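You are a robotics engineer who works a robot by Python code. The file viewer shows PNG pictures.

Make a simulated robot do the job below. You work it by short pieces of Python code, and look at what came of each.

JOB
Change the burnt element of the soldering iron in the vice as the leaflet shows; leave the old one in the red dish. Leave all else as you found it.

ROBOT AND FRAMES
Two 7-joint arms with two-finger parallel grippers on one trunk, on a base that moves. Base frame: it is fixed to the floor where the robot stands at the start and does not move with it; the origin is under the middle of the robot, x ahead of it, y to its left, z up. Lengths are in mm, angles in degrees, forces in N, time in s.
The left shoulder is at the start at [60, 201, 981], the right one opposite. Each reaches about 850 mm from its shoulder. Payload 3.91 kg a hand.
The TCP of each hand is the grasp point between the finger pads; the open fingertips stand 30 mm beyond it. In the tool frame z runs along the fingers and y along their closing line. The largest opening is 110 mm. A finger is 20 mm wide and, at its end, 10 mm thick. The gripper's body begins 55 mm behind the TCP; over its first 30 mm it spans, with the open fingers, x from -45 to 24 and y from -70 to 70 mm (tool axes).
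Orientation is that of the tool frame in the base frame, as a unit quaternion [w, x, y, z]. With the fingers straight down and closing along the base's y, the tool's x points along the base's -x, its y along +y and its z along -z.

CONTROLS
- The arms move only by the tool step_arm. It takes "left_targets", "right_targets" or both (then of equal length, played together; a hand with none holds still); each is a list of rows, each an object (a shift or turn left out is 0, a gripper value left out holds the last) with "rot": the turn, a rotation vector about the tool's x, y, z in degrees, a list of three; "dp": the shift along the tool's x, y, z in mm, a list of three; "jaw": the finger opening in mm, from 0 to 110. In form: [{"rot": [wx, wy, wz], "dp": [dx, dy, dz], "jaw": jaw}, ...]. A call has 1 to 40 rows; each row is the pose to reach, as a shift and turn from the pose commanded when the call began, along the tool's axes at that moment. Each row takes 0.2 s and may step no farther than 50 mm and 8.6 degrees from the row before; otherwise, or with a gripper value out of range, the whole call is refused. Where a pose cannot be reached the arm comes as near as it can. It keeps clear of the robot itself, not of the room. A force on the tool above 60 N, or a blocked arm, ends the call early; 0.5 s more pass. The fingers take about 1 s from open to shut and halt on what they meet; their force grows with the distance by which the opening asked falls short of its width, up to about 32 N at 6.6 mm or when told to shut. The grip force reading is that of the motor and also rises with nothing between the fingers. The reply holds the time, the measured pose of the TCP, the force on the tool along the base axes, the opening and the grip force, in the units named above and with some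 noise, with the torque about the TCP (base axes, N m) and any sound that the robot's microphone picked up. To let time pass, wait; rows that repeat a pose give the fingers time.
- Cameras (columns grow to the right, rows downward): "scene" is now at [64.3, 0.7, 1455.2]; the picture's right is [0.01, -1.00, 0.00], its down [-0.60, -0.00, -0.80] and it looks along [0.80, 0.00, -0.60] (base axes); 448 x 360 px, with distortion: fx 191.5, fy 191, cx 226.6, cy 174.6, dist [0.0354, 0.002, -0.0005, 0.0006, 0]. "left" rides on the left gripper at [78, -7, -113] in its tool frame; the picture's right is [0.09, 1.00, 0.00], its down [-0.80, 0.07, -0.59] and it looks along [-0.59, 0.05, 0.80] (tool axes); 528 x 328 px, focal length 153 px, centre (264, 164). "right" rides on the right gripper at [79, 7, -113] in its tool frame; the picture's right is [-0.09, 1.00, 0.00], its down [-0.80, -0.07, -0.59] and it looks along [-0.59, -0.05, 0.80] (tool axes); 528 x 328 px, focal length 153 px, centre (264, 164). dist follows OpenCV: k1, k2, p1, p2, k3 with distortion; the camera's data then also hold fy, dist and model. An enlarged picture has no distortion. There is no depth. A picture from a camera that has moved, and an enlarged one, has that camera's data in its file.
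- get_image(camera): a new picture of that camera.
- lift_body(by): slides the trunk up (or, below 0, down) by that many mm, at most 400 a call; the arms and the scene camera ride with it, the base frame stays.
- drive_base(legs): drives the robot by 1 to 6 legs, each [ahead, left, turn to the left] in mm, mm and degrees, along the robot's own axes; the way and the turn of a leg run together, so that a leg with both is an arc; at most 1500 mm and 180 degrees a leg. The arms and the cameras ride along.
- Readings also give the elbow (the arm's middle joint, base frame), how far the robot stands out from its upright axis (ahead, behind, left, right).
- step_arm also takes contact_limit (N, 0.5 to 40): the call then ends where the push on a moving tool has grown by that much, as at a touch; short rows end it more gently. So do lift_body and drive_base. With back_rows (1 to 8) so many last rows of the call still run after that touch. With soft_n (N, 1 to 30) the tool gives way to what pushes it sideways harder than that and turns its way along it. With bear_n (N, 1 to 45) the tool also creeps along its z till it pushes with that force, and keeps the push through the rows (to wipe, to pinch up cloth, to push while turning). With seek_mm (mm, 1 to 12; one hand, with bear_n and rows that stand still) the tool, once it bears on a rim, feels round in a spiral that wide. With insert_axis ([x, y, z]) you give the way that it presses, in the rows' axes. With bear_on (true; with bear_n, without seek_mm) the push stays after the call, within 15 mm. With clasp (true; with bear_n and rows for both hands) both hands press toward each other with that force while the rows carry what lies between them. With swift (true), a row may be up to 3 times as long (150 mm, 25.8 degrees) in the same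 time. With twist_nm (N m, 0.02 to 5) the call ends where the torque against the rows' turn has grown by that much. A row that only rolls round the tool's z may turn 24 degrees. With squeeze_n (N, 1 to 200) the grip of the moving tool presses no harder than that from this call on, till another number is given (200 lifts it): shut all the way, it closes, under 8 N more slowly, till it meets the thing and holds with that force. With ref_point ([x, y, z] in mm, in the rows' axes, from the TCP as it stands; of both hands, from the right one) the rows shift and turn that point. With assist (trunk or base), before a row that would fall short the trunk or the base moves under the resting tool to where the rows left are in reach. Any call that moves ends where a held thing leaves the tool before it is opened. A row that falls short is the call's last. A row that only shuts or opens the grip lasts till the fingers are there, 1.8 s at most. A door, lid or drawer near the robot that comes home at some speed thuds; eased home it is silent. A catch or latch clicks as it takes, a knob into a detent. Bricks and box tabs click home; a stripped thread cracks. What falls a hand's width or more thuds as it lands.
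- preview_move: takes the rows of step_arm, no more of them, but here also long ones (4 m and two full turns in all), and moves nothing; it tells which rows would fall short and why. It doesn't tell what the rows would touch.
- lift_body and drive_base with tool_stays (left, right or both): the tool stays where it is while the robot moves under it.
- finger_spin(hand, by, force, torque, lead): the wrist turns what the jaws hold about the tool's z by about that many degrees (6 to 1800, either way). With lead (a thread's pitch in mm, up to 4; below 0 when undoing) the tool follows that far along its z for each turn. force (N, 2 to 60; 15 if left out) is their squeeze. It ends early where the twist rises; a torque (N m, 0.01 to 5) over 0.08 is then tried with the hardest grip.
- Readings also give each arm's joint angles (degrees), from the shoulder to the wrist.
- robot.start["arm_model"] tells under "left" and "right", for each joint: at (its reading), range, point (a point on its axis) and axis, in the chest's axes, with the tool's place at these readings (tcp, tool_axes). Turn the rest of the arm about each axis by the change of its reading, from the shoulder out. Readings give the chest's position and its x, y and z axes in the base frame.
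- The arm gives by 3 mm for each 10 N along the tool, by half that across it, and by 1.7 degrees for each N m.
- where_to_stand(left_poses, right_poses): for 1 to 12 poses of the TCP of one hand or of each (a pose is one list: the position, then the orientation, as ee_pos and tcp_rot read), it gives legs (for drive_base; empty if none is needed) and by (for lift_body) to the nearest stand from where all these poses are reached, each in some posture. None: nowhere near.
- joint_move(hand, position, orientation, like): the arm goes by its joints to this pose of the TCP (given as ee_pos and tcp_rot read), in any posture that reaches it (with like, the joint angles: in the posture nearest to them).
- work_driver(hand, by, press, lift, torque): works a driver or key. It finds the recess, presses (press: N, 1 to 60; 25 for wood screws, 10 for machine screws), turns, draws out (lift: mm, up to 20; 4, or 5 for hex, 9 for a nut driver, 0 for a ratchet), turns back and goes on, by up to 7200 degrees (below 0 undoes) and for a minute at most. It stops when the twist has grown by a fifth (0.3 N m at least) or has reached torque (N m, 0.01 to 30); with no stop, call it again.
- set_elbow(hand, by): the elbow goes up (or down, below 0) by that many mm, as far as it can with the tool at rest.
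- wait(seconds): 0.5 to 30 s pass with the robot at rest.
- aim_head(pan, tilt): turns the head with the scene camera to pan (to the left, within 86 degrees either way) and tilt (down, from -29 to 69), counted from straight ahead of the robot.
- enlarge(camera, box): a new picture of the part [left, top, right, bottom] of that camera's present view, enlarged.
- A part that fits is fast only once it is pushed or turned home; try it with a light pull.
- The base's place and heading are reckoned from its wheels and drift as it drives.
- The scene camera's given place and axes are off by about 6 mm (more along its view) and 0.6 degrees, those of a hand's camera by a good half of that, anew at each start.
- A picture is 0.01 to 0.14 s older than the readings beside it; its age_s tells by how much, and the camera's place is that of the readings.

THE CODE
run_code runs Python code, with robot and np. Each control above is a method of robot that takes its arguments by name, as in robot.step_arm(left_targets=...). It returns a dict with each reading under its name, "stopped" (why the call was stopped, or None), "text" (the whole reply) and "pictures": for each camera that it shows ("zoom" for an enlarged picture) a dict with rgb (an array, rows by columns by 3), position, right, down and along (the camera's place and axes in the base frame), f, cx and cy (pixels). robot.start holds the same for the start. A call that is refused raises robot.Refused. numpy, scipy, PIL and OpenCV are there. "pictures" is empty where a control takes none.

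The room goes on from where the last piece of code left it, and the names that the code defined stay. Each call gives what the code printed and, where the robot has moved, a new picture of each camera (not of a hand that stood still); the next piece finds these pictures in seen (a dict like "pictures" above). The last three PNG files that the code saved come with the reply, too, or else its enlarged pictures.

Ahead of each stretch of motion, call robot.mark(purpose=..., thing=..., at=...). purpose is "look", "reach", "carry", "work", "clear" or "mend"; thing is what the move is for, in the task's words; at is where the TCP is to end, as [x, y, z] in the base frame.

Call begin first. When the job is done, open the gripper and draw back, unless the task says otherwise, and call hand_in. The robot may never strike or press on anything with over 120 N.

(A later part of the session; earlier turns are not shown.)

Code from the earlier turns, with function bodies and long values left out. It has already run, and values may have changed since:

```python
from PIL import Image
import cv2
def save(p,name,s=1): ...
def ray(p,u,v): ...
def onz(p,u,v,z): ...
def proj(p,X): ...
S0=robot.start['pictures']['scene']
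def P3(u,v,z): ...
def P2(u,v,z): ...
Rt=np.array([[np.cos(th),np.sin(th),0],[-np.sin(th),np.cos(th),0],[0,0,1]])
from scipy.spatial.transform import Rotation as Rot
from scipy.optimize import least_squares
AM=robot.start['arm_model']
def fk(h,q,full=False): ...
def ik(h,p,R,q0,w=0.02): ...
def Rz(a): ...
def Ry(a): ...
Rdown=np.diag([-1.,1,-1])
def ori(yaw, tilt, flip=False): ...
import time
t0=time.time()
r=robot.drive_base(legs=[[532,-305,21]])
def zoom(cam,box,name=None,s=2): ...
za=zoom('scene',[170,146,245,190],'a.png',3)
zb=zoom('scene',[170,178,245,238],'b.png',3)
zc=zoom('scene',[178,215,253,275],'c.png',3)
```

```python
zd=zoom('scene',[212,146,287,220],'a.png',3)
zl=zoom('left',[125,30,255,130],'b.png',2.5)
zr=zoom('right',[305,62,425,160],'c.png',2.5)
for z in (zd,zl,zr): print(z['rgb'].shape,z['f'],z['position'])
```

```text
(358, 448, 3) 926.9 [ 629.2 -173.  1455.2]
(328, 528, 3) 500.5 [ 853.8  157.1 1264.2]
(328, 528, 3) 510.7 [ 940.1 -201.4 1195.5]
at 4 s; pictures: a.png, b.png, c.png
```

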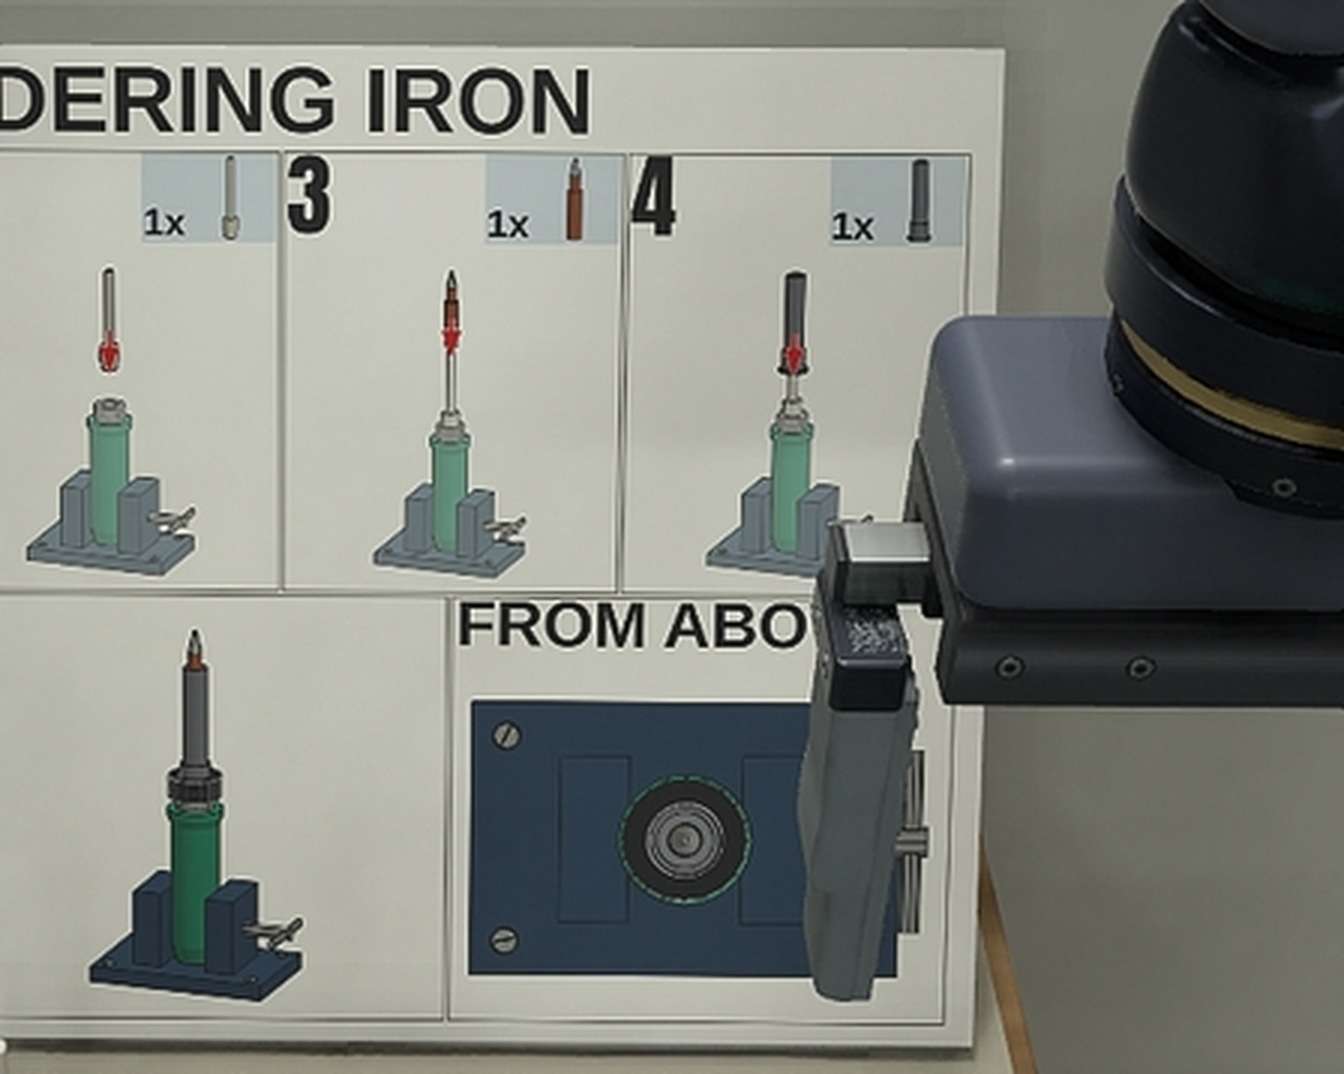

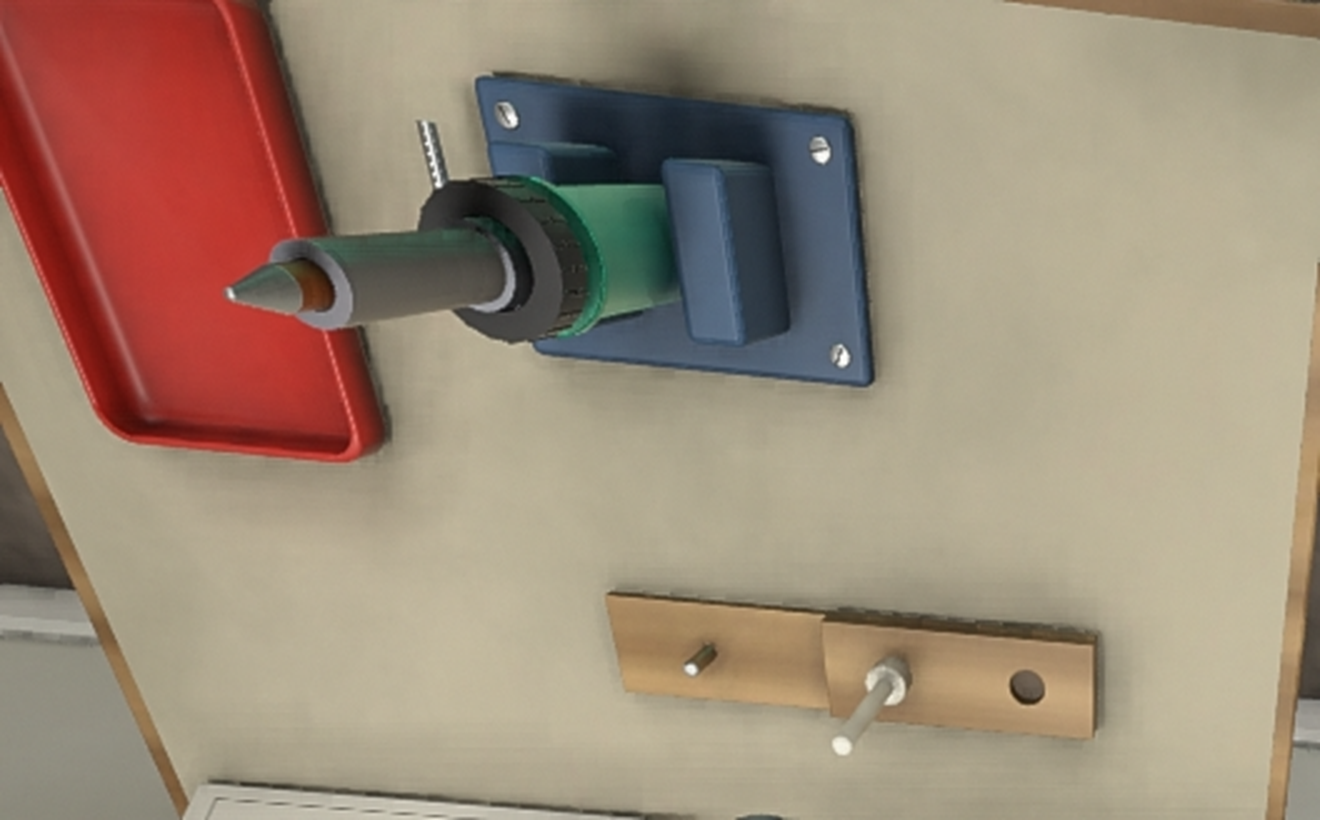

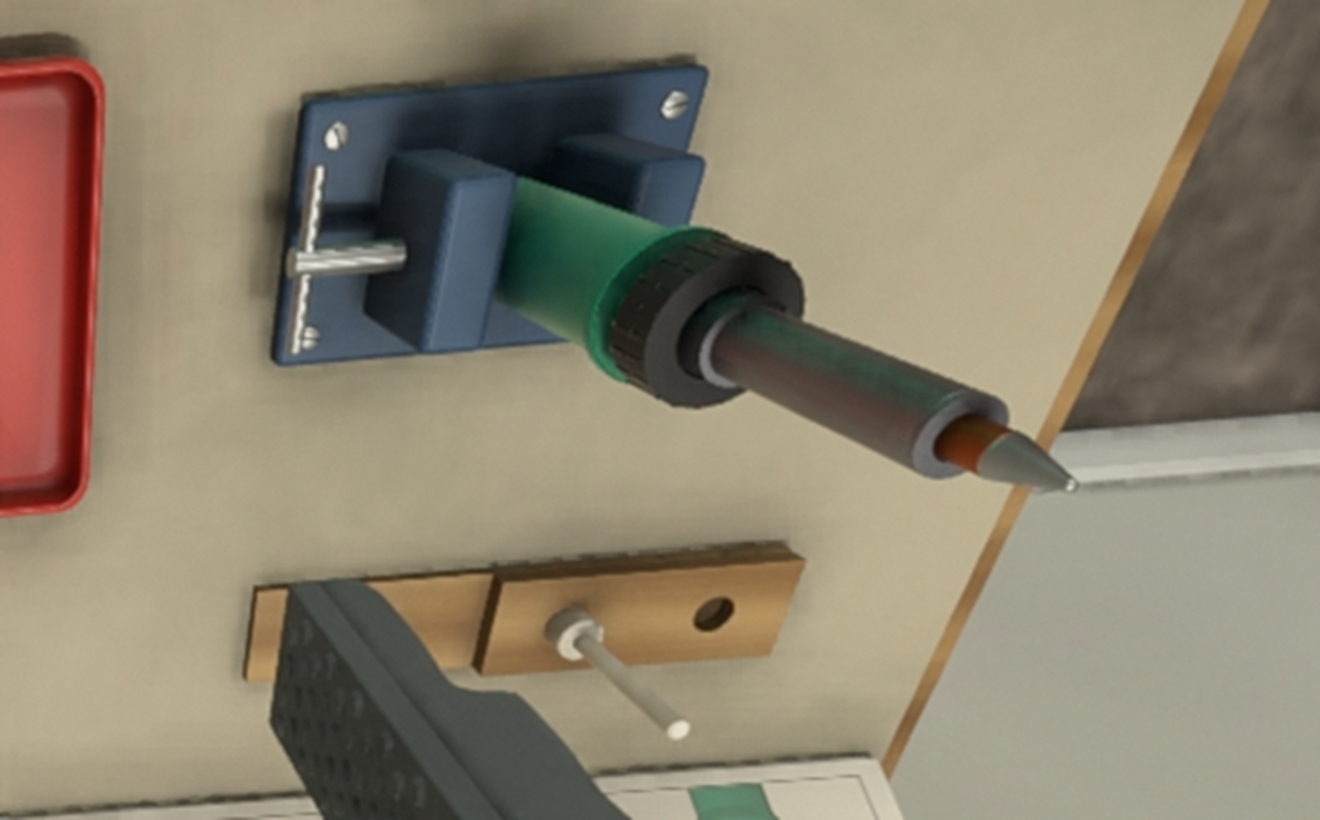

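```python
def un(uv,s): return ((uv[0]+.5)/s-.5,(uv[1]+.5)/s-.5)
obsS={'tip':(624,120),'FL':(425,953),'FR':(905,959),'BL':(456,692),'BR':(906,697),'hole':(248,264),'etop':(443,59),'pin':(772,236),'ecol':(463,237),'sltop':(630,214),'nut':(648,466),'rFL':(126,329),'rBL':(153,200),'rFR':(926,358),'rBR':(925,229)}
obsL={'tip':(231,294),'FR':(506,114),'FL':(820,150),'BL':(840,355),'hole':(1027,687),'etop':(842,745),'pin':(691,668),'ecol':(886,685),'sltop':(312,284),'nut':(490,261),'rFL':(1093,644),'rBL':(1092,739),'rFR':(607,595),'rBR':(624,690)}
obsR={'tip':(1072,485),'FR':(336,135),'FL':(675,104),'BR':(309,338),'hole':(714,614),'etop':(679,729),'ecol':(580,636),'sltop':(960,434),'nut':(724,328),'rFL':(804,560),'rBL':(769,655),'rFR':(256,591),'rBR':(247,681)}
def tri(rays):
    A=np.zeros((3,3));b=np.zeros(3)
    for o,d in rays:
        M=np.eye(3)-np.outer(d,d);A+=M;b+=M@o
    X=np.linalg.solve(A,b)
    return X,[round(float(np.linalg.norm(np.cross(X-o,d))),1) for o,d in rays]
views=[(zc,obsS,3),(zl,obsL,2.5),(zr,obsR,2.5)]
P={}
for k in obsS:
    X,e=tri([ray(z,*un(o[k],s)) for z,o,s in views if k in o]); P[k]=X
    print(k,X.round(1),(Rt@X).round(1),e)
def adj(z,x):
    R=Rot.from_rotvec(np.radians(x[3:])).as_matrix()
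    q=dict(z); q['position']=np.array(z['position'])+x[:3]
    for k in('right','down','along'): q[k]=R@np.array(z[k])
    return q
keys=list(obsS)
def f(x):
    res=[]
    for i,(z,o,s) in enumerate(views):
        c=x[6*i:6*i+6]; q=adj(z,c); sg=(4,.4) if i==0 else (2,.25)
        res+=list(c[:3]/sg[0])+list(c[3:]/sg[1])
        for j,k in enumerate(keys):
            if k in o: res+=list((proj(q,x[18+3*j:21+3*j])-un(o[k],s))/0.6)
    return np.array(res)
s=least_squares(f,np.r_[np.zeros(18),np.concatenate([P[k] for k in keys])])
print(s.x[:18].reshape(3,6).round(2),s.cost)
for j,k in enumerate(keys):
    P[k]=s.x[18+3*j:21+3*j]; print(k,P[k].round(1),(Rt@P[k]).round(1))
camadj=s.x[:18].reshape(3,6)
```

```text
tip [ 952.9    1.3 1007.1] [ 890.1 -340.2 1007.1] [4.4, 4.5, 1.0]
FL [911.7  33.7 796.2] [ 863.3 -295.2  796.2] [2.3, 4.7, 2.6]
FR [944.6 -51.8 796.6] [ 863.3 -386.9  796.6] [2.9, 4.8, 2.3]
BL [958.5  52.9 802.1] [ 913.8 -294.1  802.1] [3.8, 3.8]
BR [995.7 -34.1 802. ] [ 917.3 -388.6  802. ] [0.4, 0.4]
hole [1035.3  144.   800.4] [1018.1 -236.6  800.4] [4.2, 5.8, 2.2]
etop [1053.1   98.1  870.5] [1018.4 -285.8  870.5] [5.0, 5.6, 1.2]
pin [1076.4   33.1  814.1] [1016.8 -354.8  814.1] [5.2, 5.2]
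ecol [1053.    97.7  810.7] [1018.1 -286.1  810.7] [4.6, 5.3, 1.4]
sltop [952.8   1.2 983.7] [ 889.9 -340.3  983.7] [4.2, 4.4, 1.0]
nut [9.524e+02 7.000e-01 9.153e+02] [ 889.4 -340.6  915.3] [3.5, 4.4, 1.2]
rFL [1010.3  160.5  799.4] [1000.7 -212.3  799.4] [4.2, 6.0, 2.8]
rBL [1043.   173.2  800.2] [1035.8 -212.   800.2] [4.4, 5.7, 2.3]
rFR [1075.    -5.4  791.5] [1001.7 -390.3  791.5] [4.6, 5.8, 1.2]
rBR [1106.4    6.9  793.8] [1035.4 -390.1  793.8] [4.7, 5.6, 1.0]
[[-0.11  2.79 -9.09 -0.17  0.18  0.25]
 [ 0.46  1.42  0.9   0.26 -0.24 -0.05]
 [-0.43 -2.11  1.37 -0.18  0.33  0.09]] 10.5770454278499
tip [ 951.6    2.7 1002.6] [ 889.4 -338.5 1002.6]
FL [910.4  35.4 787.6] [ 862.6 -293.2  787.6]
FR [943.8 -51.  788.1] [ 862.9 -385.9  788.1]
BL [960.7  55.  788.2] [ 916.5 -293.   788.2]
BR [994.7 -31.1 787.9] [ 917.5 -385.5  787.9]
hole [1035.9  147.6  790.5] [1020.  -233.4  790.5]
etop [1053.7  100.9  862.6] [1019.9 -283.4  862.6]
pin [1079.5   35.2  802.8] [1020.4 -354.   802.8]
ecol [1053.8  100.7  801.3] [1019.9 -283.6  801.3]
sltop [951.6   2.6 978.7] [ 889.3 -338.6  978.7]
nut [951.4   2.1 909. ] [ 888.9 -339.   909. ]
rFL [1010.7  164.3  789.4] [1002.4 -208.8  789.4]
rBL [1043.7  177.4  790. ] [1038.  -208.4  790. ]
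rFR [1076.4   -3.6  781.7] [1003.6 -389.2  781.7]
rBR [1108.3    8.9  784. ] [1037.8 -388.9  784. ]
at 4 s; pictures: none, as the robot has not moved
```

```python
from scipy.spatial.transform import Slerp
TH=21.4
RW=Rz(TH); O=np.array([951.5,2.5,0.])
def W(x,y,z): return O+RW@np.array([x,y,z],float)
def toW(p): return RW.T@(np.array(p,float)-O)
def oriW(yaw,tilt=0,flip=False): return ori(yaw+TH,tilt,flip)
def q2R(q): return Rot.from_quat([q[1],q[2],q[3],q[0]]).as_matrix()
def R2q(R):
    q=Rot.from_matrix(R).as_quat(); return [q[3],q[0],q[1],q[2]]
last=r
def meas(h,r=None):
    r=r or last
    return np.array(r[h+'_ee_pos'],float),q2R(r[h+'_tcp_rot'])
cmd={h:meas(h) for h in('left','right')}
def rows_of(h,poses):
    p0,R0=cmd[h]; out=[]
    for ps in poses:
        p,R=ps[0],ps[1]
        row={'dp':(R0.T@(p-p0)).tolist(),'rot':np.degrees(Rot.from_matrix(R0.T@R).as_rotvec()).tolist()}
        if len(ps)>2 and ps[2] is not None: row['jaw']=float(ps[2])
        out.append(row)
    return out
for k in P: print(k,toW(P[k]).round(1))
for h in cmd: print(h,toW(cmd[h][0]).round(1))
for tilt in (60,):
  for sgn in (1,-1):
    ps=[(W(-60,-60,960),oriW(40,tilt)),(W(0,0,907),oriW(40,tilt))]+[(W(0,0,907),oriW(40+sgn*15*k,tilt)) for k in range(1,10)]
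    try:
        pr=robot.preview_move(right_targets=rows_of('right',ps)); print(tilt,sgn,pr['text'])
    except robot.Refused as e: print(e)
print(pr.keys())
```

```text
tip [2.0000e-01 2.0000e-01 1.0026e+03]
FL [-26.3  45.6 787.6]
FR [-26.7 -47.  788.1]
BL [ 27.7  45.5 788.2]
BR [ 27.9 -47.  787.9]
hole [131.5 104.3 790.5]
etop [131.1  54.3 862.6]
pin [131.1 -16.2 802.8]
ecol [131.1  54.1 801.3]
sltop [1.000e-01 0.000e+00 9.787e+02]
nut [-3.00e-01 -3.00e-01  9.09e+02]
rFL [114.1 129.1 789.4]
rBL [149.7 129.2 790. ]
rFR [114.1 -51.3 781.7]
rBR [148.3 -51.2 784. ]
left [  44.4  186.5 1151.9]
right [  -6.7 -192.8 1083. ]
60 1 right hand would fall short: row 11 (row 11: joint 5, 6 at its end (1 is at the shoulder); short by 1.0 mm and 3.0 degrees; the last pose is in reach with the trunk moved by 50.0 mm; with assist the robot looks for a place from which the rows are in reach)
60 -1 every row is in reach
dict_keys(['stopped', 'text', 'every row is in reach', 'pictures'])
at 4 s; pictures: scene
```

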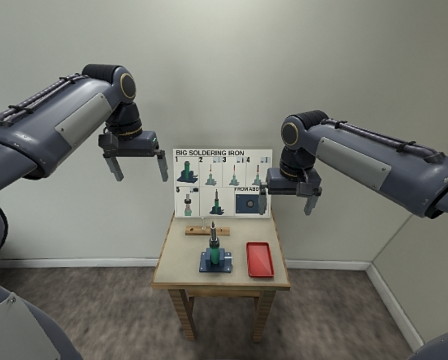

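```python
from scipy.interpolate import CubicSpline, PchipInterpolator
jawc={'left':110.,'right':110.}
def prof(n,a=0.25):
    t=np.linspace(0,1,201); v=np.minimum(1,np.minimum(t,1-t)/a+0.08); s=np.r_[0,np.cumsum((v[1:]+v[:-1])/2)]; s/=s[-1]
    return np.interp(np.arange(1,n+1)/n,t,s)
def path(h,keys,vmax=35,wmax=8,n=None,jaw0=None):
    """keys: list of (p,R,jaw) ; smooth path from the commanded pose"""
    ks=[(cmd[h][0],cmd[h][1],jawc[h])]+[(k[0],k[1],k[2] if len(k)>2 else None) for k in keys]
    usej=any(k[2] is not None for k in ks[1:])
    js=[]; 
    for k in ks: js.append(k[2] if k[2] is not None else js[-1])
    L=[0]
    for a,b in zip(ks[:-1],ks[1:]):
        L.append(L[-1]+max(np.linalg.norm(b[0]-a[0])/vmax,np.degrees(Rot.from_matrix(a[1].T@b[1]).magnitude())/wmax,1e-3))
    L=np.array(L); Wp=np.array([toW(k[0]) for k in ks])
    sp=PchipInterpolator(L,Wp) if len(ks)>2 else (lambda s:Wp[0]+(Wp[1]-Wp[0])*s/L[1])
    sl=Slerp(L,Rot.from_matrix([k[1] for k in ks]))
    m=n or max(1,int(np.ceil(L[-1])))
    while True:
        ss=np.clip(prof(m)*L[-1],0,L[-1])
        out=[(W(*sp(s)),sl(s).as_matrix(),float(np.interp(s,L,js)) if usej else None) for s in ss]
        pp=[cmd[h]]+out
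        d=max(np.linalg.norm(b[0]-a[0]) for a,b in zip(pp[:-1],pp[1:])); w=max(np.degrees(Rot.from_matrix(a[1].T@b[1]).magnitude()) for a,b in zip(pp[:-1],pp[1:]))
        if n or (d<=min(49,vmax*1.1) and w<=min(8.5,wmax*1.06)): return out
        m+=1
def brief(r,hs=('left','right')):
    print('t',r.get('clock'),'stopped:',r['stopped'])
    for h in hs:
        p,R=meas(h,r); e=np.degrees(Rot.from_matrix(R@cmd[h][1].T).as_rotvec())
        print(' ',h,'W',toW(p).round(1),'cmd',toW(cmd[h][0]).round(1),'rot err',(RW.T@e).round(1),'F',(RW.T@np.array(r[h+'_wrist_force'])).round(1),'M',(RW.T@np.array(r[h+'_moment'])).round(2),'jaw',r[h+'_grip_width'],r[h+'_grip_force'],'q',r[h+'_joint angles'])
    std=('clock','left_','right_','trunk travel','robot x','stands out','chest ','head pan')
    ex=[l for l in r['text'].split('\n') if not l.startswith(std)]
    if ex: print('  |',' | '.join(ex))
def go(left=None,right=None,**kw):
    global last
    a={}; d={'left':left,'right':right}
    if left and right:
        n=max(len(left),len(right)); d={h:v+[v[-1]]*(n-len(v)) for h,v in d.items()}
    for h,v in d.items():
        if v: a[h+'_targets']=rows_of(h,v)
    r=robot.step_arm(**a,**kw); last=r
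    for h,v in d.items():
        if v:
            js=[x[2] for x in v if len(x)>2 and x[2] is not None]
            if js: jawc[h]=js[-1]
            cmd[h]=(v[-1][0],v[-1][1]) if (r['stopped'] is None and not any(k in kw for k in('bear_n','soft_n','seek_mm'))) else meas(h,r)
    brief(r,[h for h,v in d.items() if v]); return r
def grip_pts(jaw):
    pts=[]
    for s in(-1,1):
        for x in(-10,0,10):
            for z in np.linspace(-55,30,12):
                for y in (0,10 if z>0 else 18): pts.append([x,s*(jaw/2+y),z])
    for x in np.linspace(-45,24,8):
        for y in np.linspace(-70,70,15):
            for z in(-55,-70,-85,-110): pts.append([x,y,z])
    for x in(58,98):
        for y in(-27,0,27):
            for z in(-93,-133): pts.append([x,y,z])
    return np.array(pts,float)
def clear(ps,jaw):
    o=[]
    for q in ps:
        j=q[2] if len(q)>2 and q[2] is not None else jaw
        X=(grip_pts(j)@q[1].T+q[0]-O)@RW
        rr=np.hypot(X[:,0],X[:,1])
        d1=np.hypot(np.maximum(rr-8,0),np.maximum(X[:,2]-1003,0)); d2=np.hypot(np.maximum(rr-17.5,0),np.maximum(X[:,2]-909,0))
        o.append(min(d1.min(),d2.min(),X[:,2].min()-800))
    return np.round(o)
ps=path('right',[(W(-65,-120,1000),oriW(8,35),85),(W(-80,-15,930),oriW(5,60),64)],vmax=35)
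print(len(ps),clear(ps,110)); print(robot.preview_move(right_targets=rows_of('right',ps))['text'])
robot.mark(purpose='reach',thing='nut of the soldering iron',at=W(0,0,908).tolist())
r=go(right=ps)
V1=zoom('right',[180,30,348,190],'a.png',2.5)
```

```text
10 [126. 117. 103.  90.  77.  64.  51.  45.  41.  41.]
every row is in reach
t 6.7 stopped: None
  right W [-83.3 -15.8 928.5] cmd [-80. -15. 930.] rot err [0.1 0.1 0.1] F [ 0.3 -0.6  0.5] M [0.02 0.01 0.01] jaw 63.8 0.0 q [-50.2, 34.8, 15.4, 135.6, -105.0, 65.4, 142.8]
  | right joints allow a turn about the tool's z of: [30.0, -320.0]
at 7 s; pictures: scene, right, a.png
```

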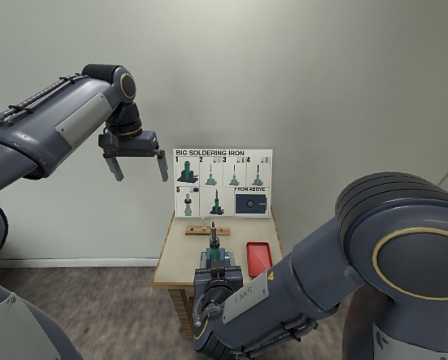

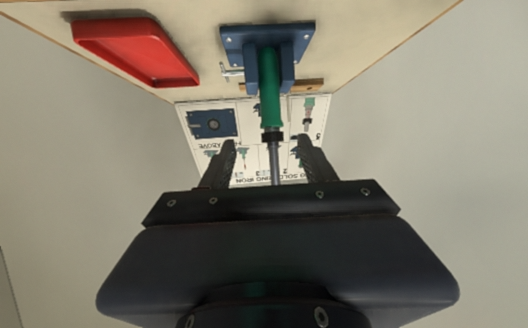

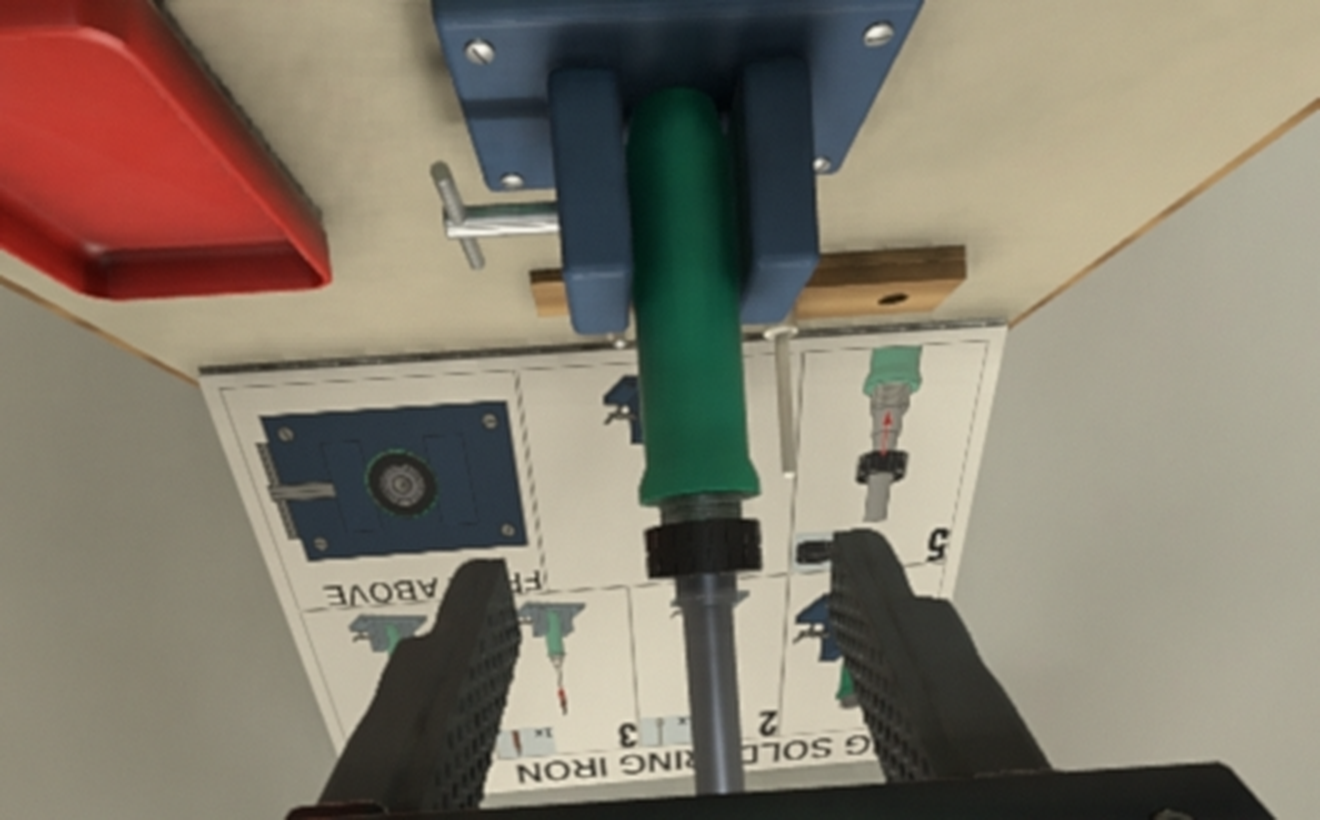

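```python
V1b=zoom('right',[228,105,316,160],'a.png',2.5)
rr=robot.get_image(camera='right'); print(rr['text'])
print(toW(V1b['position']),V1b['f'])
for i in range(4):
    z=robot.enlarge(camera='right',box=[228,105,316,160]); print(z['pictures']['zoom']['position'],z['pictures']['zoom']['along'],list(z.keys()))
p,R=meas('right'); print(R.T@(V1b['position']-p), R.T@V1b['right'],R.T@V1b['down'],R.T@V1b['along'])
print(last['text'])
```

```text
taken
[-218.07123829  -20.65490327  916.5       ] 910.0
[756.  -96.3 916.5] [0.9111 0.3969 0.1106] ['stopped', 'text', '5.96 times; it has an f, cx and cy of its own', 'pictures']
[756.  -96.3 916.5] [0.9111 0.3969 0.1106] ['stopped', 'text', '5.96 times; it has an f, cx and cy of its own', 'pictures']
[756.  -96.3 916.5] [0.9111 0.3969 0.1106] ['stopped', 'text', '5.96 times; it has an f, cx and cy of its own', 'pictures']
[756.  -96.3 916.5] [0.9111 0.3969 0.1106] ['stopped', 'text', '5.96 times; it has an f, cx and cy of its own', 'pictures']
[  77.8359523     7.07950212 -110.54784113] [-8.68660952e-02  9.96205864e-01 -9.62874647e-04] [-0.80056405 -0.07034042 -0.59497571] [-0.59282783 -0.05087808  0.80363659]
clock: 6.7
left_ee_pos: [924.6, 192.8, 1152.5]
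left_tcp_rot: [-0.001, -0.186, 0.983, 0.0]
left_wrist_force: [0.6, -0.3, -0.3]
left_moment: [-0.02, 0.0, -0.02]
left_grip_width: 109.9
left_grip_force: 0.1
left_joint angles: [-14.3, 19.9, -1.0, 61.3, -19.6, 102.8, 9.6]
left_elbow: [623.0, 128.5, 1290.2]
right_ee_pos: [879.7, -42.6, 928.5]
right_tcp_rot: [0.486, -0.198, 0.843, 0.115]
right_wrist_force: [0.5, -0.5, 0.5]
right_moment: [0.01, 0.02, 0.01]
right_grip_width: 63.8
right_grip_force: 0.0
right_joint angles: [-50.2, 34.8, 15.4, 135.6, -105.0, 65.4, 142.8]
right_elbow: [795.5, -278.4, 1291.8]
right joints allow a turn about the tool's z of: [30.0, -320.0]
trunk travel left (down, up): [-425.0, 165.0]
robot x, y, heading: [570.9, -193.9, 21.1]
stands out: [519.0, 287.0, 352.0, 298.0]
chest position: [570.1, -196.5, 980.5]
chest axes: [[0.9307, 0.3657, -0.0015], [-0.3657, 0.9307, -0.0007], [0.0011, 0.0011, 1.0]]
head pan, tilt: [0.3, 36.6]
at 7 s; pictures: a.png
```

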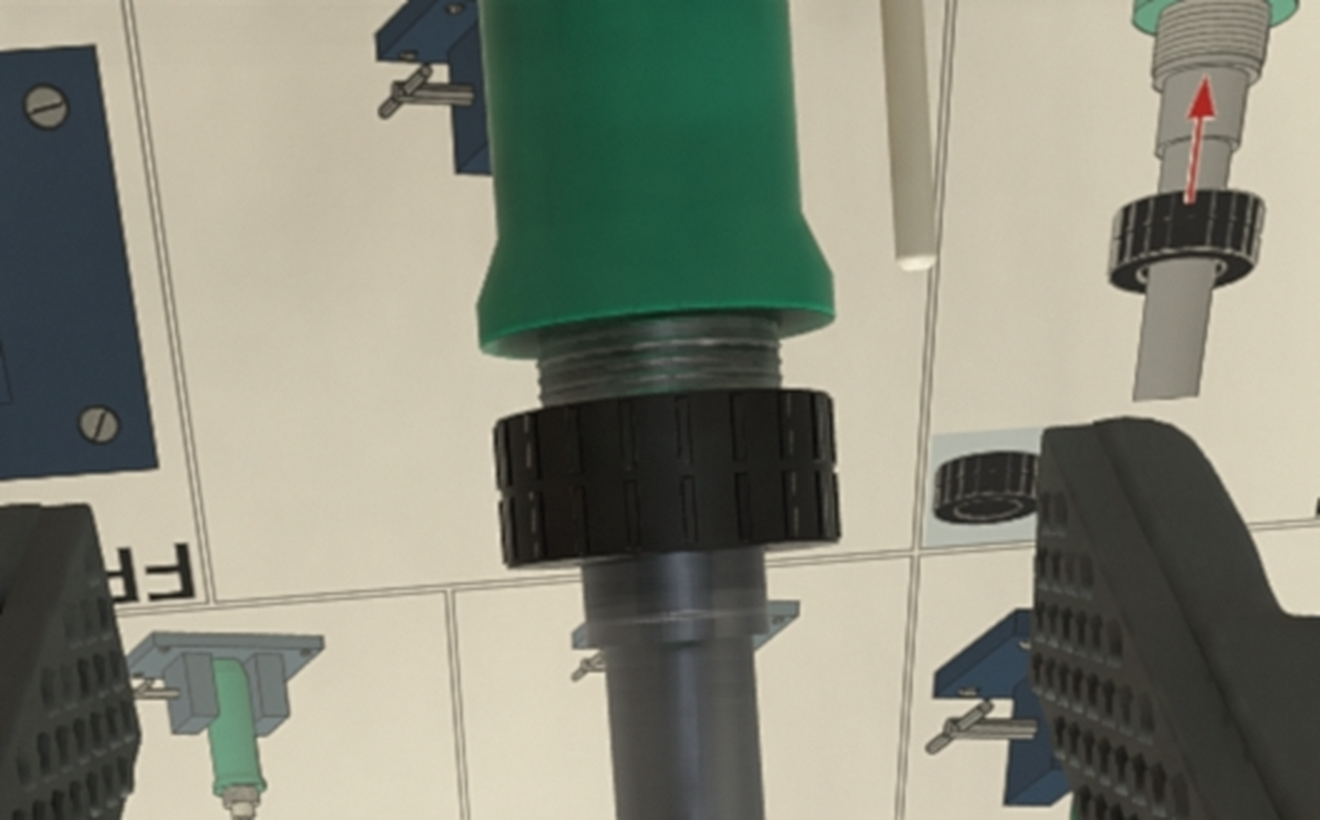

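```python
MOUNT={}
for h in('left','right'):
    c=robot.start['pictures'][h]; p,R=meas(h,robot.start)
    Rc=np.array([c['right'],c['down'],c['along']]).T
    MOUNT[h]=(R.T@(c['position']-p),R.T@Rc); print(h,MOUNT[h][0].round(2),MOUNT[h][1].T.round(4))
def tcp_from(h,z):
    Rc=np.array([z['right'],z['down'],z['along']]).T
    R=Rot.from_matrix(Rc@MOUNT[h][1].T).as_matrix()
    return np.array(z['position'])-R@MOUNT[h][0],R
p,R=tcp_from('right',V1b); print(toW(p))
def overlay(z,name,circles=(),pts=(),s=2.5,lines=()):
    im=cv2.resize(z['rgb'].astype(np.uint8),None,fx=s,fy=s,interpolation=cv2.INTER_CUBIC)
    im=(255*(im/255.)**0.75).astype(np.uint8)
    def px(X): return ((proj(z,X)+.5)*s-.5)
    for (x,y,zz,r_) in circles:
        for a in np.linspace(0,2*np.pi,60,endpoint=False):
            u=px(W(x+r_*np.cos(a),y+r_*np.sin(a),zz)); cv2.circle(im,(int(round(u[0])),int(round(u[1]))),1,(255,0,255),-1)
    for X in pts:
        u=px(X); cv2.drawMarker(im,(int(round(u[0])),int(round(u[1]))),(255,255,0),cv2.MARKER_CROSS,12,1)
    for A,B in lines:
        u=px(A);v=px(B); cv2.line(im,(int(round(u[0])),int(round(u[1]))),(int(round(v[0])),int(round(v[1]))),(0,255,255),1)
    Image.fromarray(im).save(name)
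def fpts(h,z,jaw):
    p,R=tcp_from(h,z); return [p+R@np.array([x,s*jaw/2,zz]) for s in(-1,1) for x in(-10,10) for zz in (30,0)]
V1c=zoom('right',[215,100,330,172])
overlay(V1c,'a.png',[(0,0,909,16),(0,0,895,16),(0,0,888,16.7)],fpts('right',V1c,63.8))
overlay(V1,'b.png',[(0,0,909,16),(0,0,895,16),(0,0,888,16.7)],[P[k] for k in P])
```

```text
left [  79.3   -6.5 -111.9] [[ 8.820e-02  9.961e-01  2.000e-04]
 [-8.016e-01  7.110e-02 -5.937e-01]
 [-5.914e-01  5.220e-02  8.047e-01]]
right [  78.74    8.14 -111.24] [[-8.540e-02  9.963e-01  4.000e-04]
 [-8.012e-01 -6.850e-02 -5.945e-01]
 [-5.923e-01 -5.120e-02  8.040e-01]]
[-82.17091488 -16.71754244 929.01795853]
at 7 s; pictures: a.png, b.png
```

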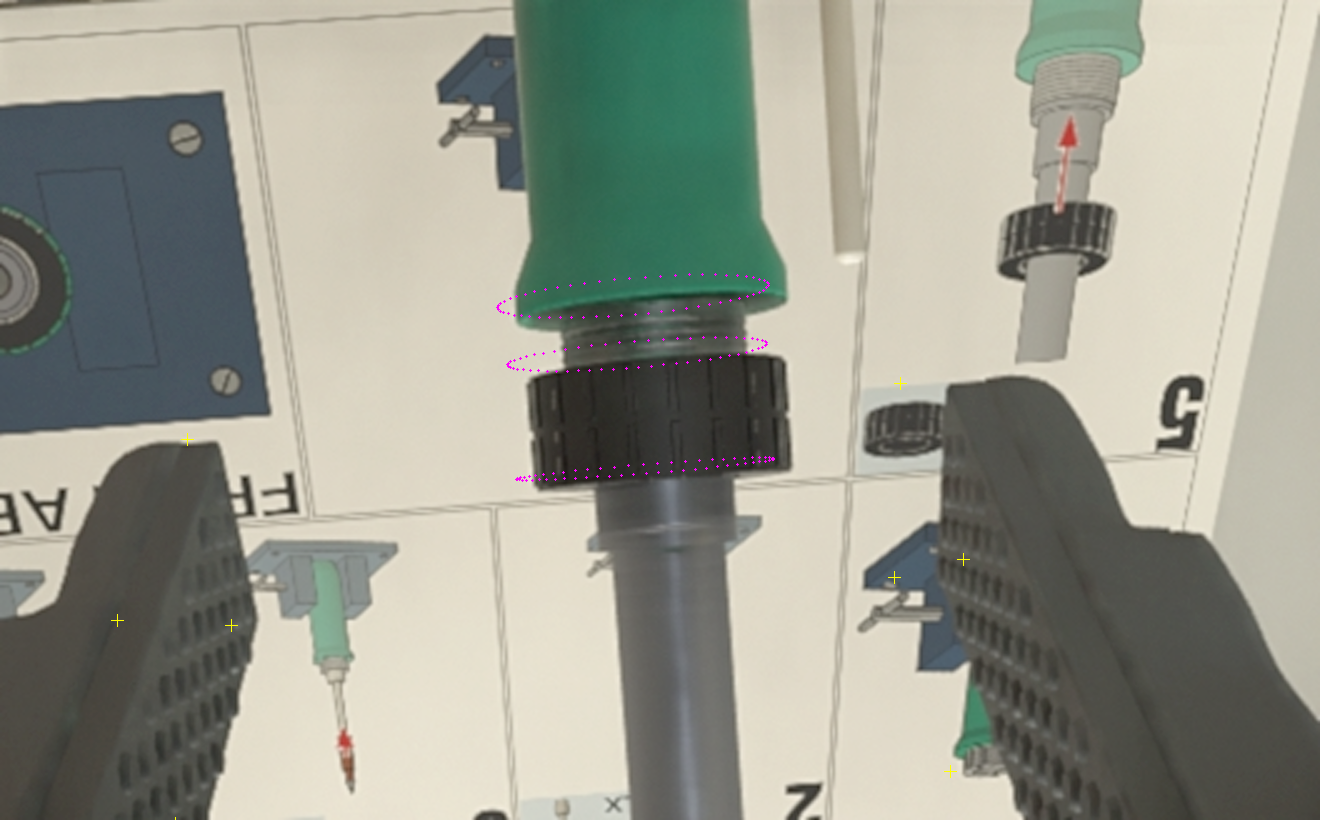

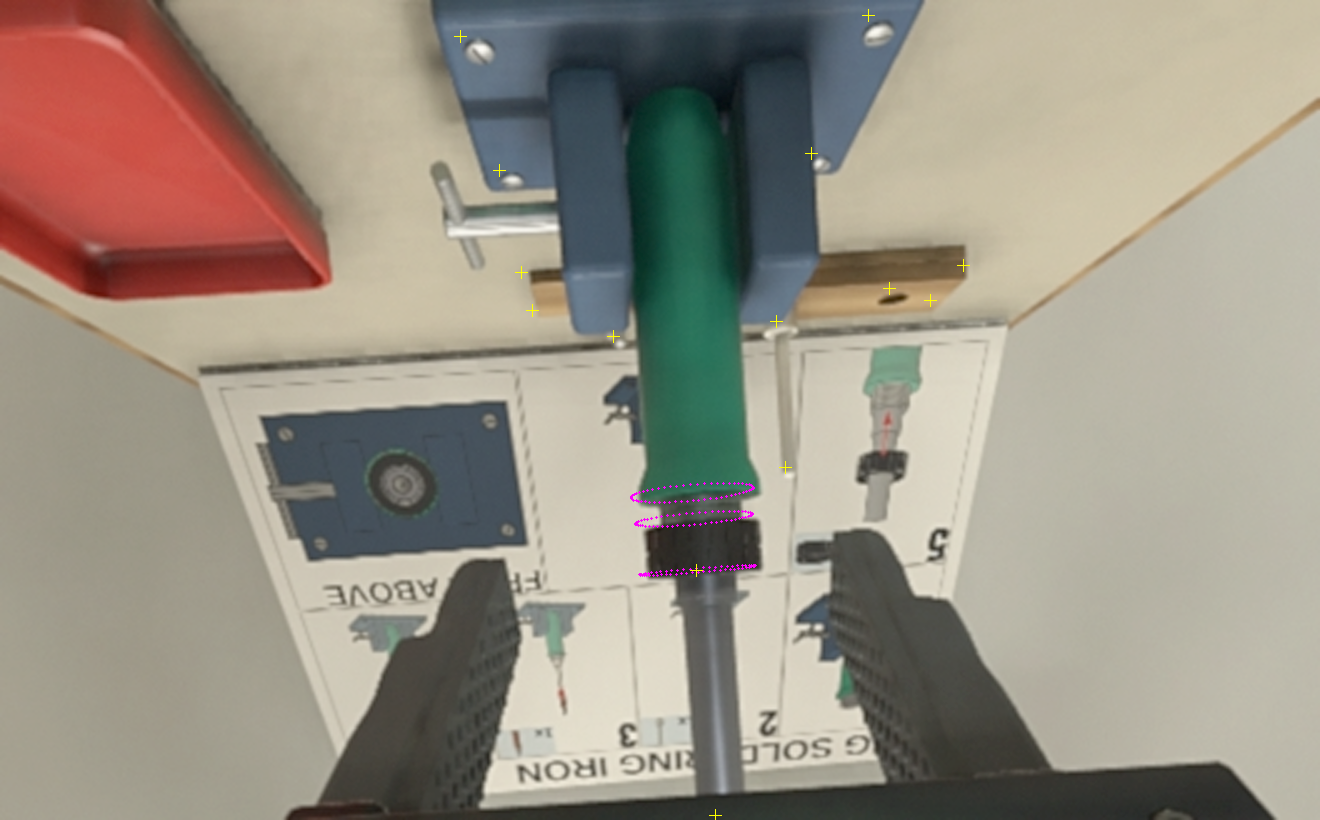

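```python
ps=path('right',[(W(-62,15,918),oriW(-22,60),58),(W(-32,31,912),oriW(-45,60),52)],vmax=25)
print(len(ps),clear(ps,64)); pr=robot.preview_move(right_targets=rows_of('right',ps)); print(pr['text'])
if 'every row' in pr['text']:
    r=go(right=ps)
    V2=zoom('right',[150,0,400,175],'a.png',2.5)
    V2c=zoom('right',[210,100,330,175])
    overlay(V2c,'b.png',[(0,0,909,16),(0,0,895,16),(0,0,888,16.7)],fpts('right',V2c,r['right_grip_width']))
    p,R=meas('right'); print(R.T@(V2c['position']-p), toW(tcp_from('right',V2c)[0]))
```

```text
8 [39. 34. 27. 22. 16. 12. 11. 11.]
every row is in reach
t 9.7 stopped: None
  right W [-33.1  33.1 911.3] cmd [-32.  31. 912.] rot err [0.3 0.1 0.1] F [-0.5  0.4  0. ] M [ 0.    0.   -0.02] jaw 52.1 0.1 q [-55.4, 60.6, 9.4, 91.3, -69.0, 92.5, 141.9]
  | right joints allow a turn about the tool's z of: [30.0, -310.0]
[  77.45176102    5.62222531 -112.50469011] [-35.41836275  31.41894259 913.17801931]
at 10 s; pictures: scene, right, a.png, b.png
```

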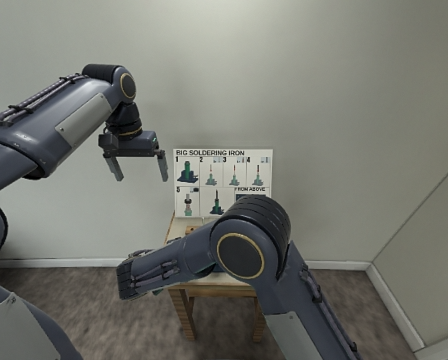

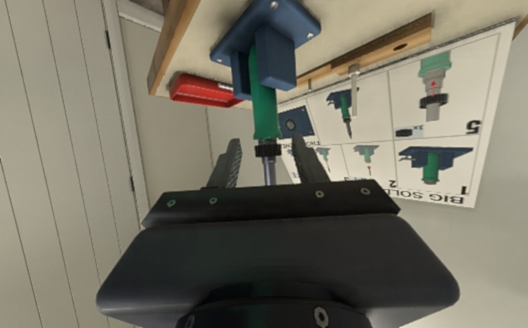

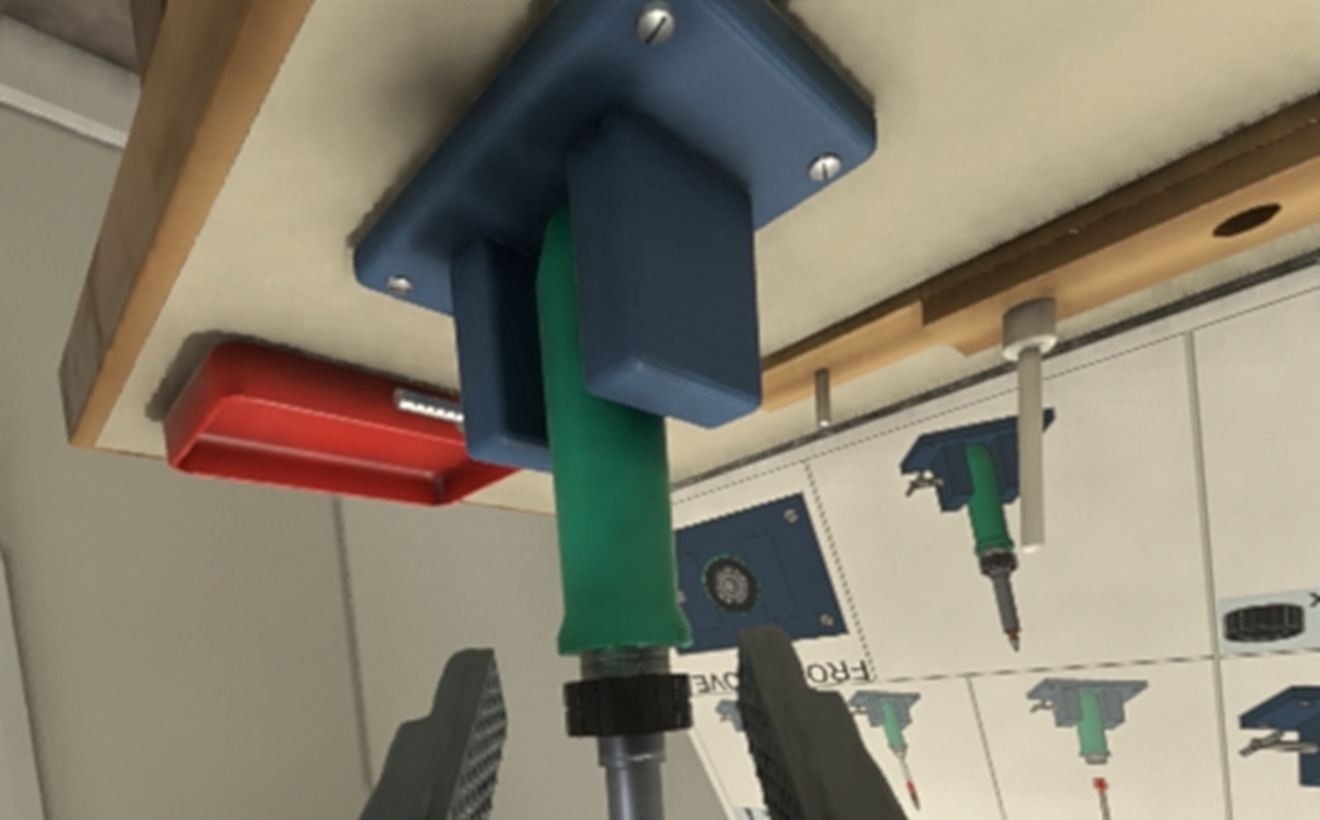

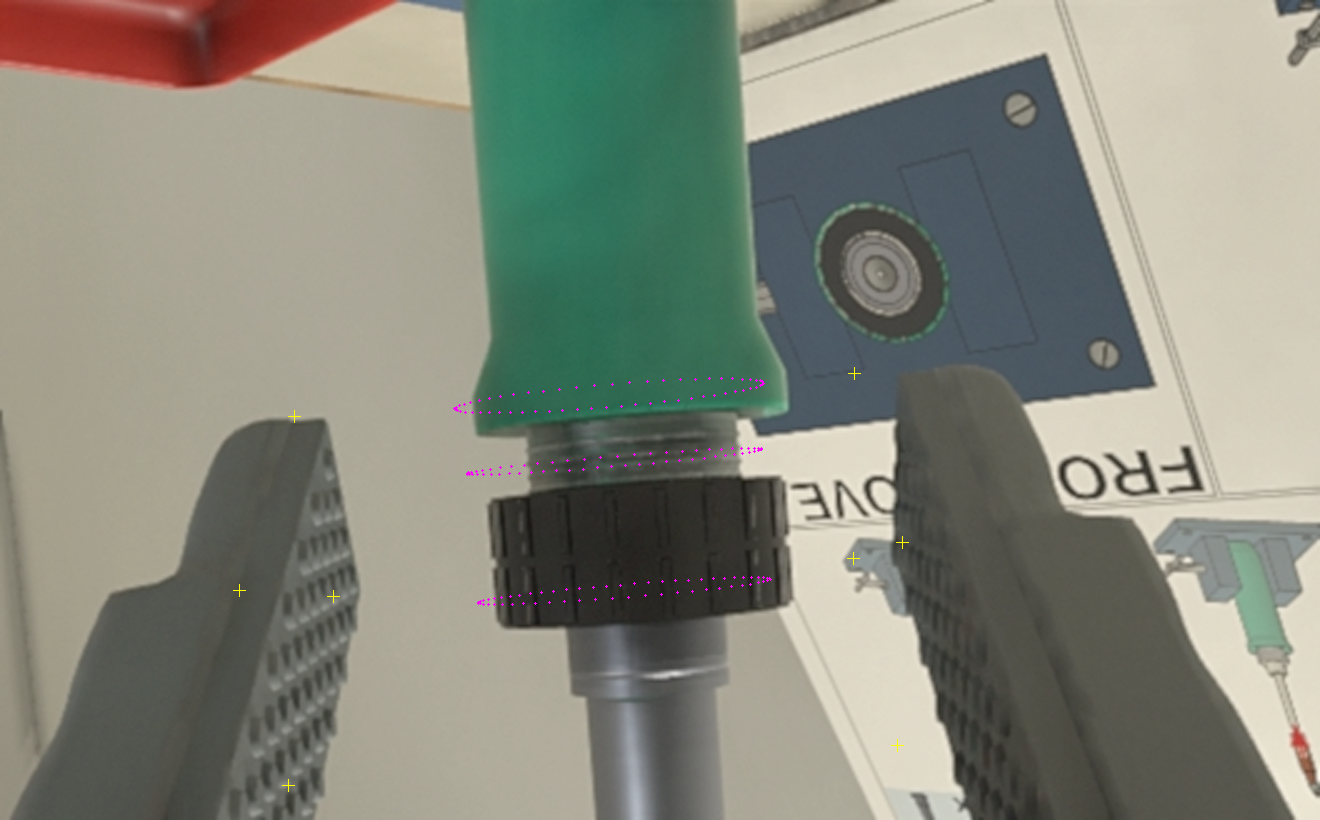

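```python
print(last['pictures'].keys())
for c in (last['pictures'].get('right'),V2,V2c,seen['right']):
    if c is not None: print(c['position'],c['along'],c['right'],c['age_s'])
print(last['right_ee_pos'],last['right_tcp_rot'],last['chest position'],last['chest axes'])
def fkW(h,r):
    p,R=fk(h,r[h+'_joint angles']); C=np.array(r['chest axes']).T
    return toW(np.array(r['chest position'])+C@p)
print(fkW('right',last))
w=robot.wait(seconds=0.5); brief(w); print(w['right_ee_pos'],w['right_tcp_rot'],w['chest position'],fkW('right',w))
c=robot.get_image(camera='right')['pictures']['right']; print(c['position'])
p,R=meas('right',w); print(R.T@(c['position']-p))
```

```text
dict_keys([])
[785.9  80.6 901.1] [ 0.8894 -0.4442  0.1074] [0.4375 0.8956 0.0813] 0.027
[785.9  80.6 901.1] [ 0.8894 -0.4442  0.1074] [0.4375 0.8956 0.0813] 0.027
[785.9  80.6 901.1] [ 0.8894 -0.4442  0.1074] [0.4375 0.8956 0.0813] 0.027
[908.6, 21.2, 911.3] [0.488, 0.177, 0.849, -0.1] [570.1, -196.0, 980.5] [[0.9308, 0.3656, -0.0017], [-0.3656, 0.9308, -0.0011], [0.0012, 0.0016, 1.0]]
[-35.38327144  31.74524454 912.35076765]
t 10.2 stopped: None
  left W [  44.4  187.3 1152.4] cmd [  44.4  186.5 1151.9] rot err [-0.1  0.   0. ] F [ 0.5 -0.7  0.2] M [ 0.   -0.04 -0.01] jaw 109.9 0.1 q [-14.3, 19.9, -1.0, 61.4, -19.6, 102.8, 9.7]
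  right W [-33.   33.  911.2] cmd [-32.  31. 912.] rot err [0.3 0.1 0.1] F [ 0.4  0.  -0.5] M [-0.04  0.01 -0.01] jaw 52.1 0.2 q [-55.4, 60.6, 9.4, 91.3, -68.9, 92.5, 141.9]
[908.7, 21.2, 911.2] [0.488, 0.177, 0.849, -0.1] [569.9, -195.6, 981.4] [-35.70217896  32.06305975 913.05883825]
[786.   80.6 901. ]
[  77.45176102    5.62222531 -112.50469011]
at 10 s; pictures: scene
```

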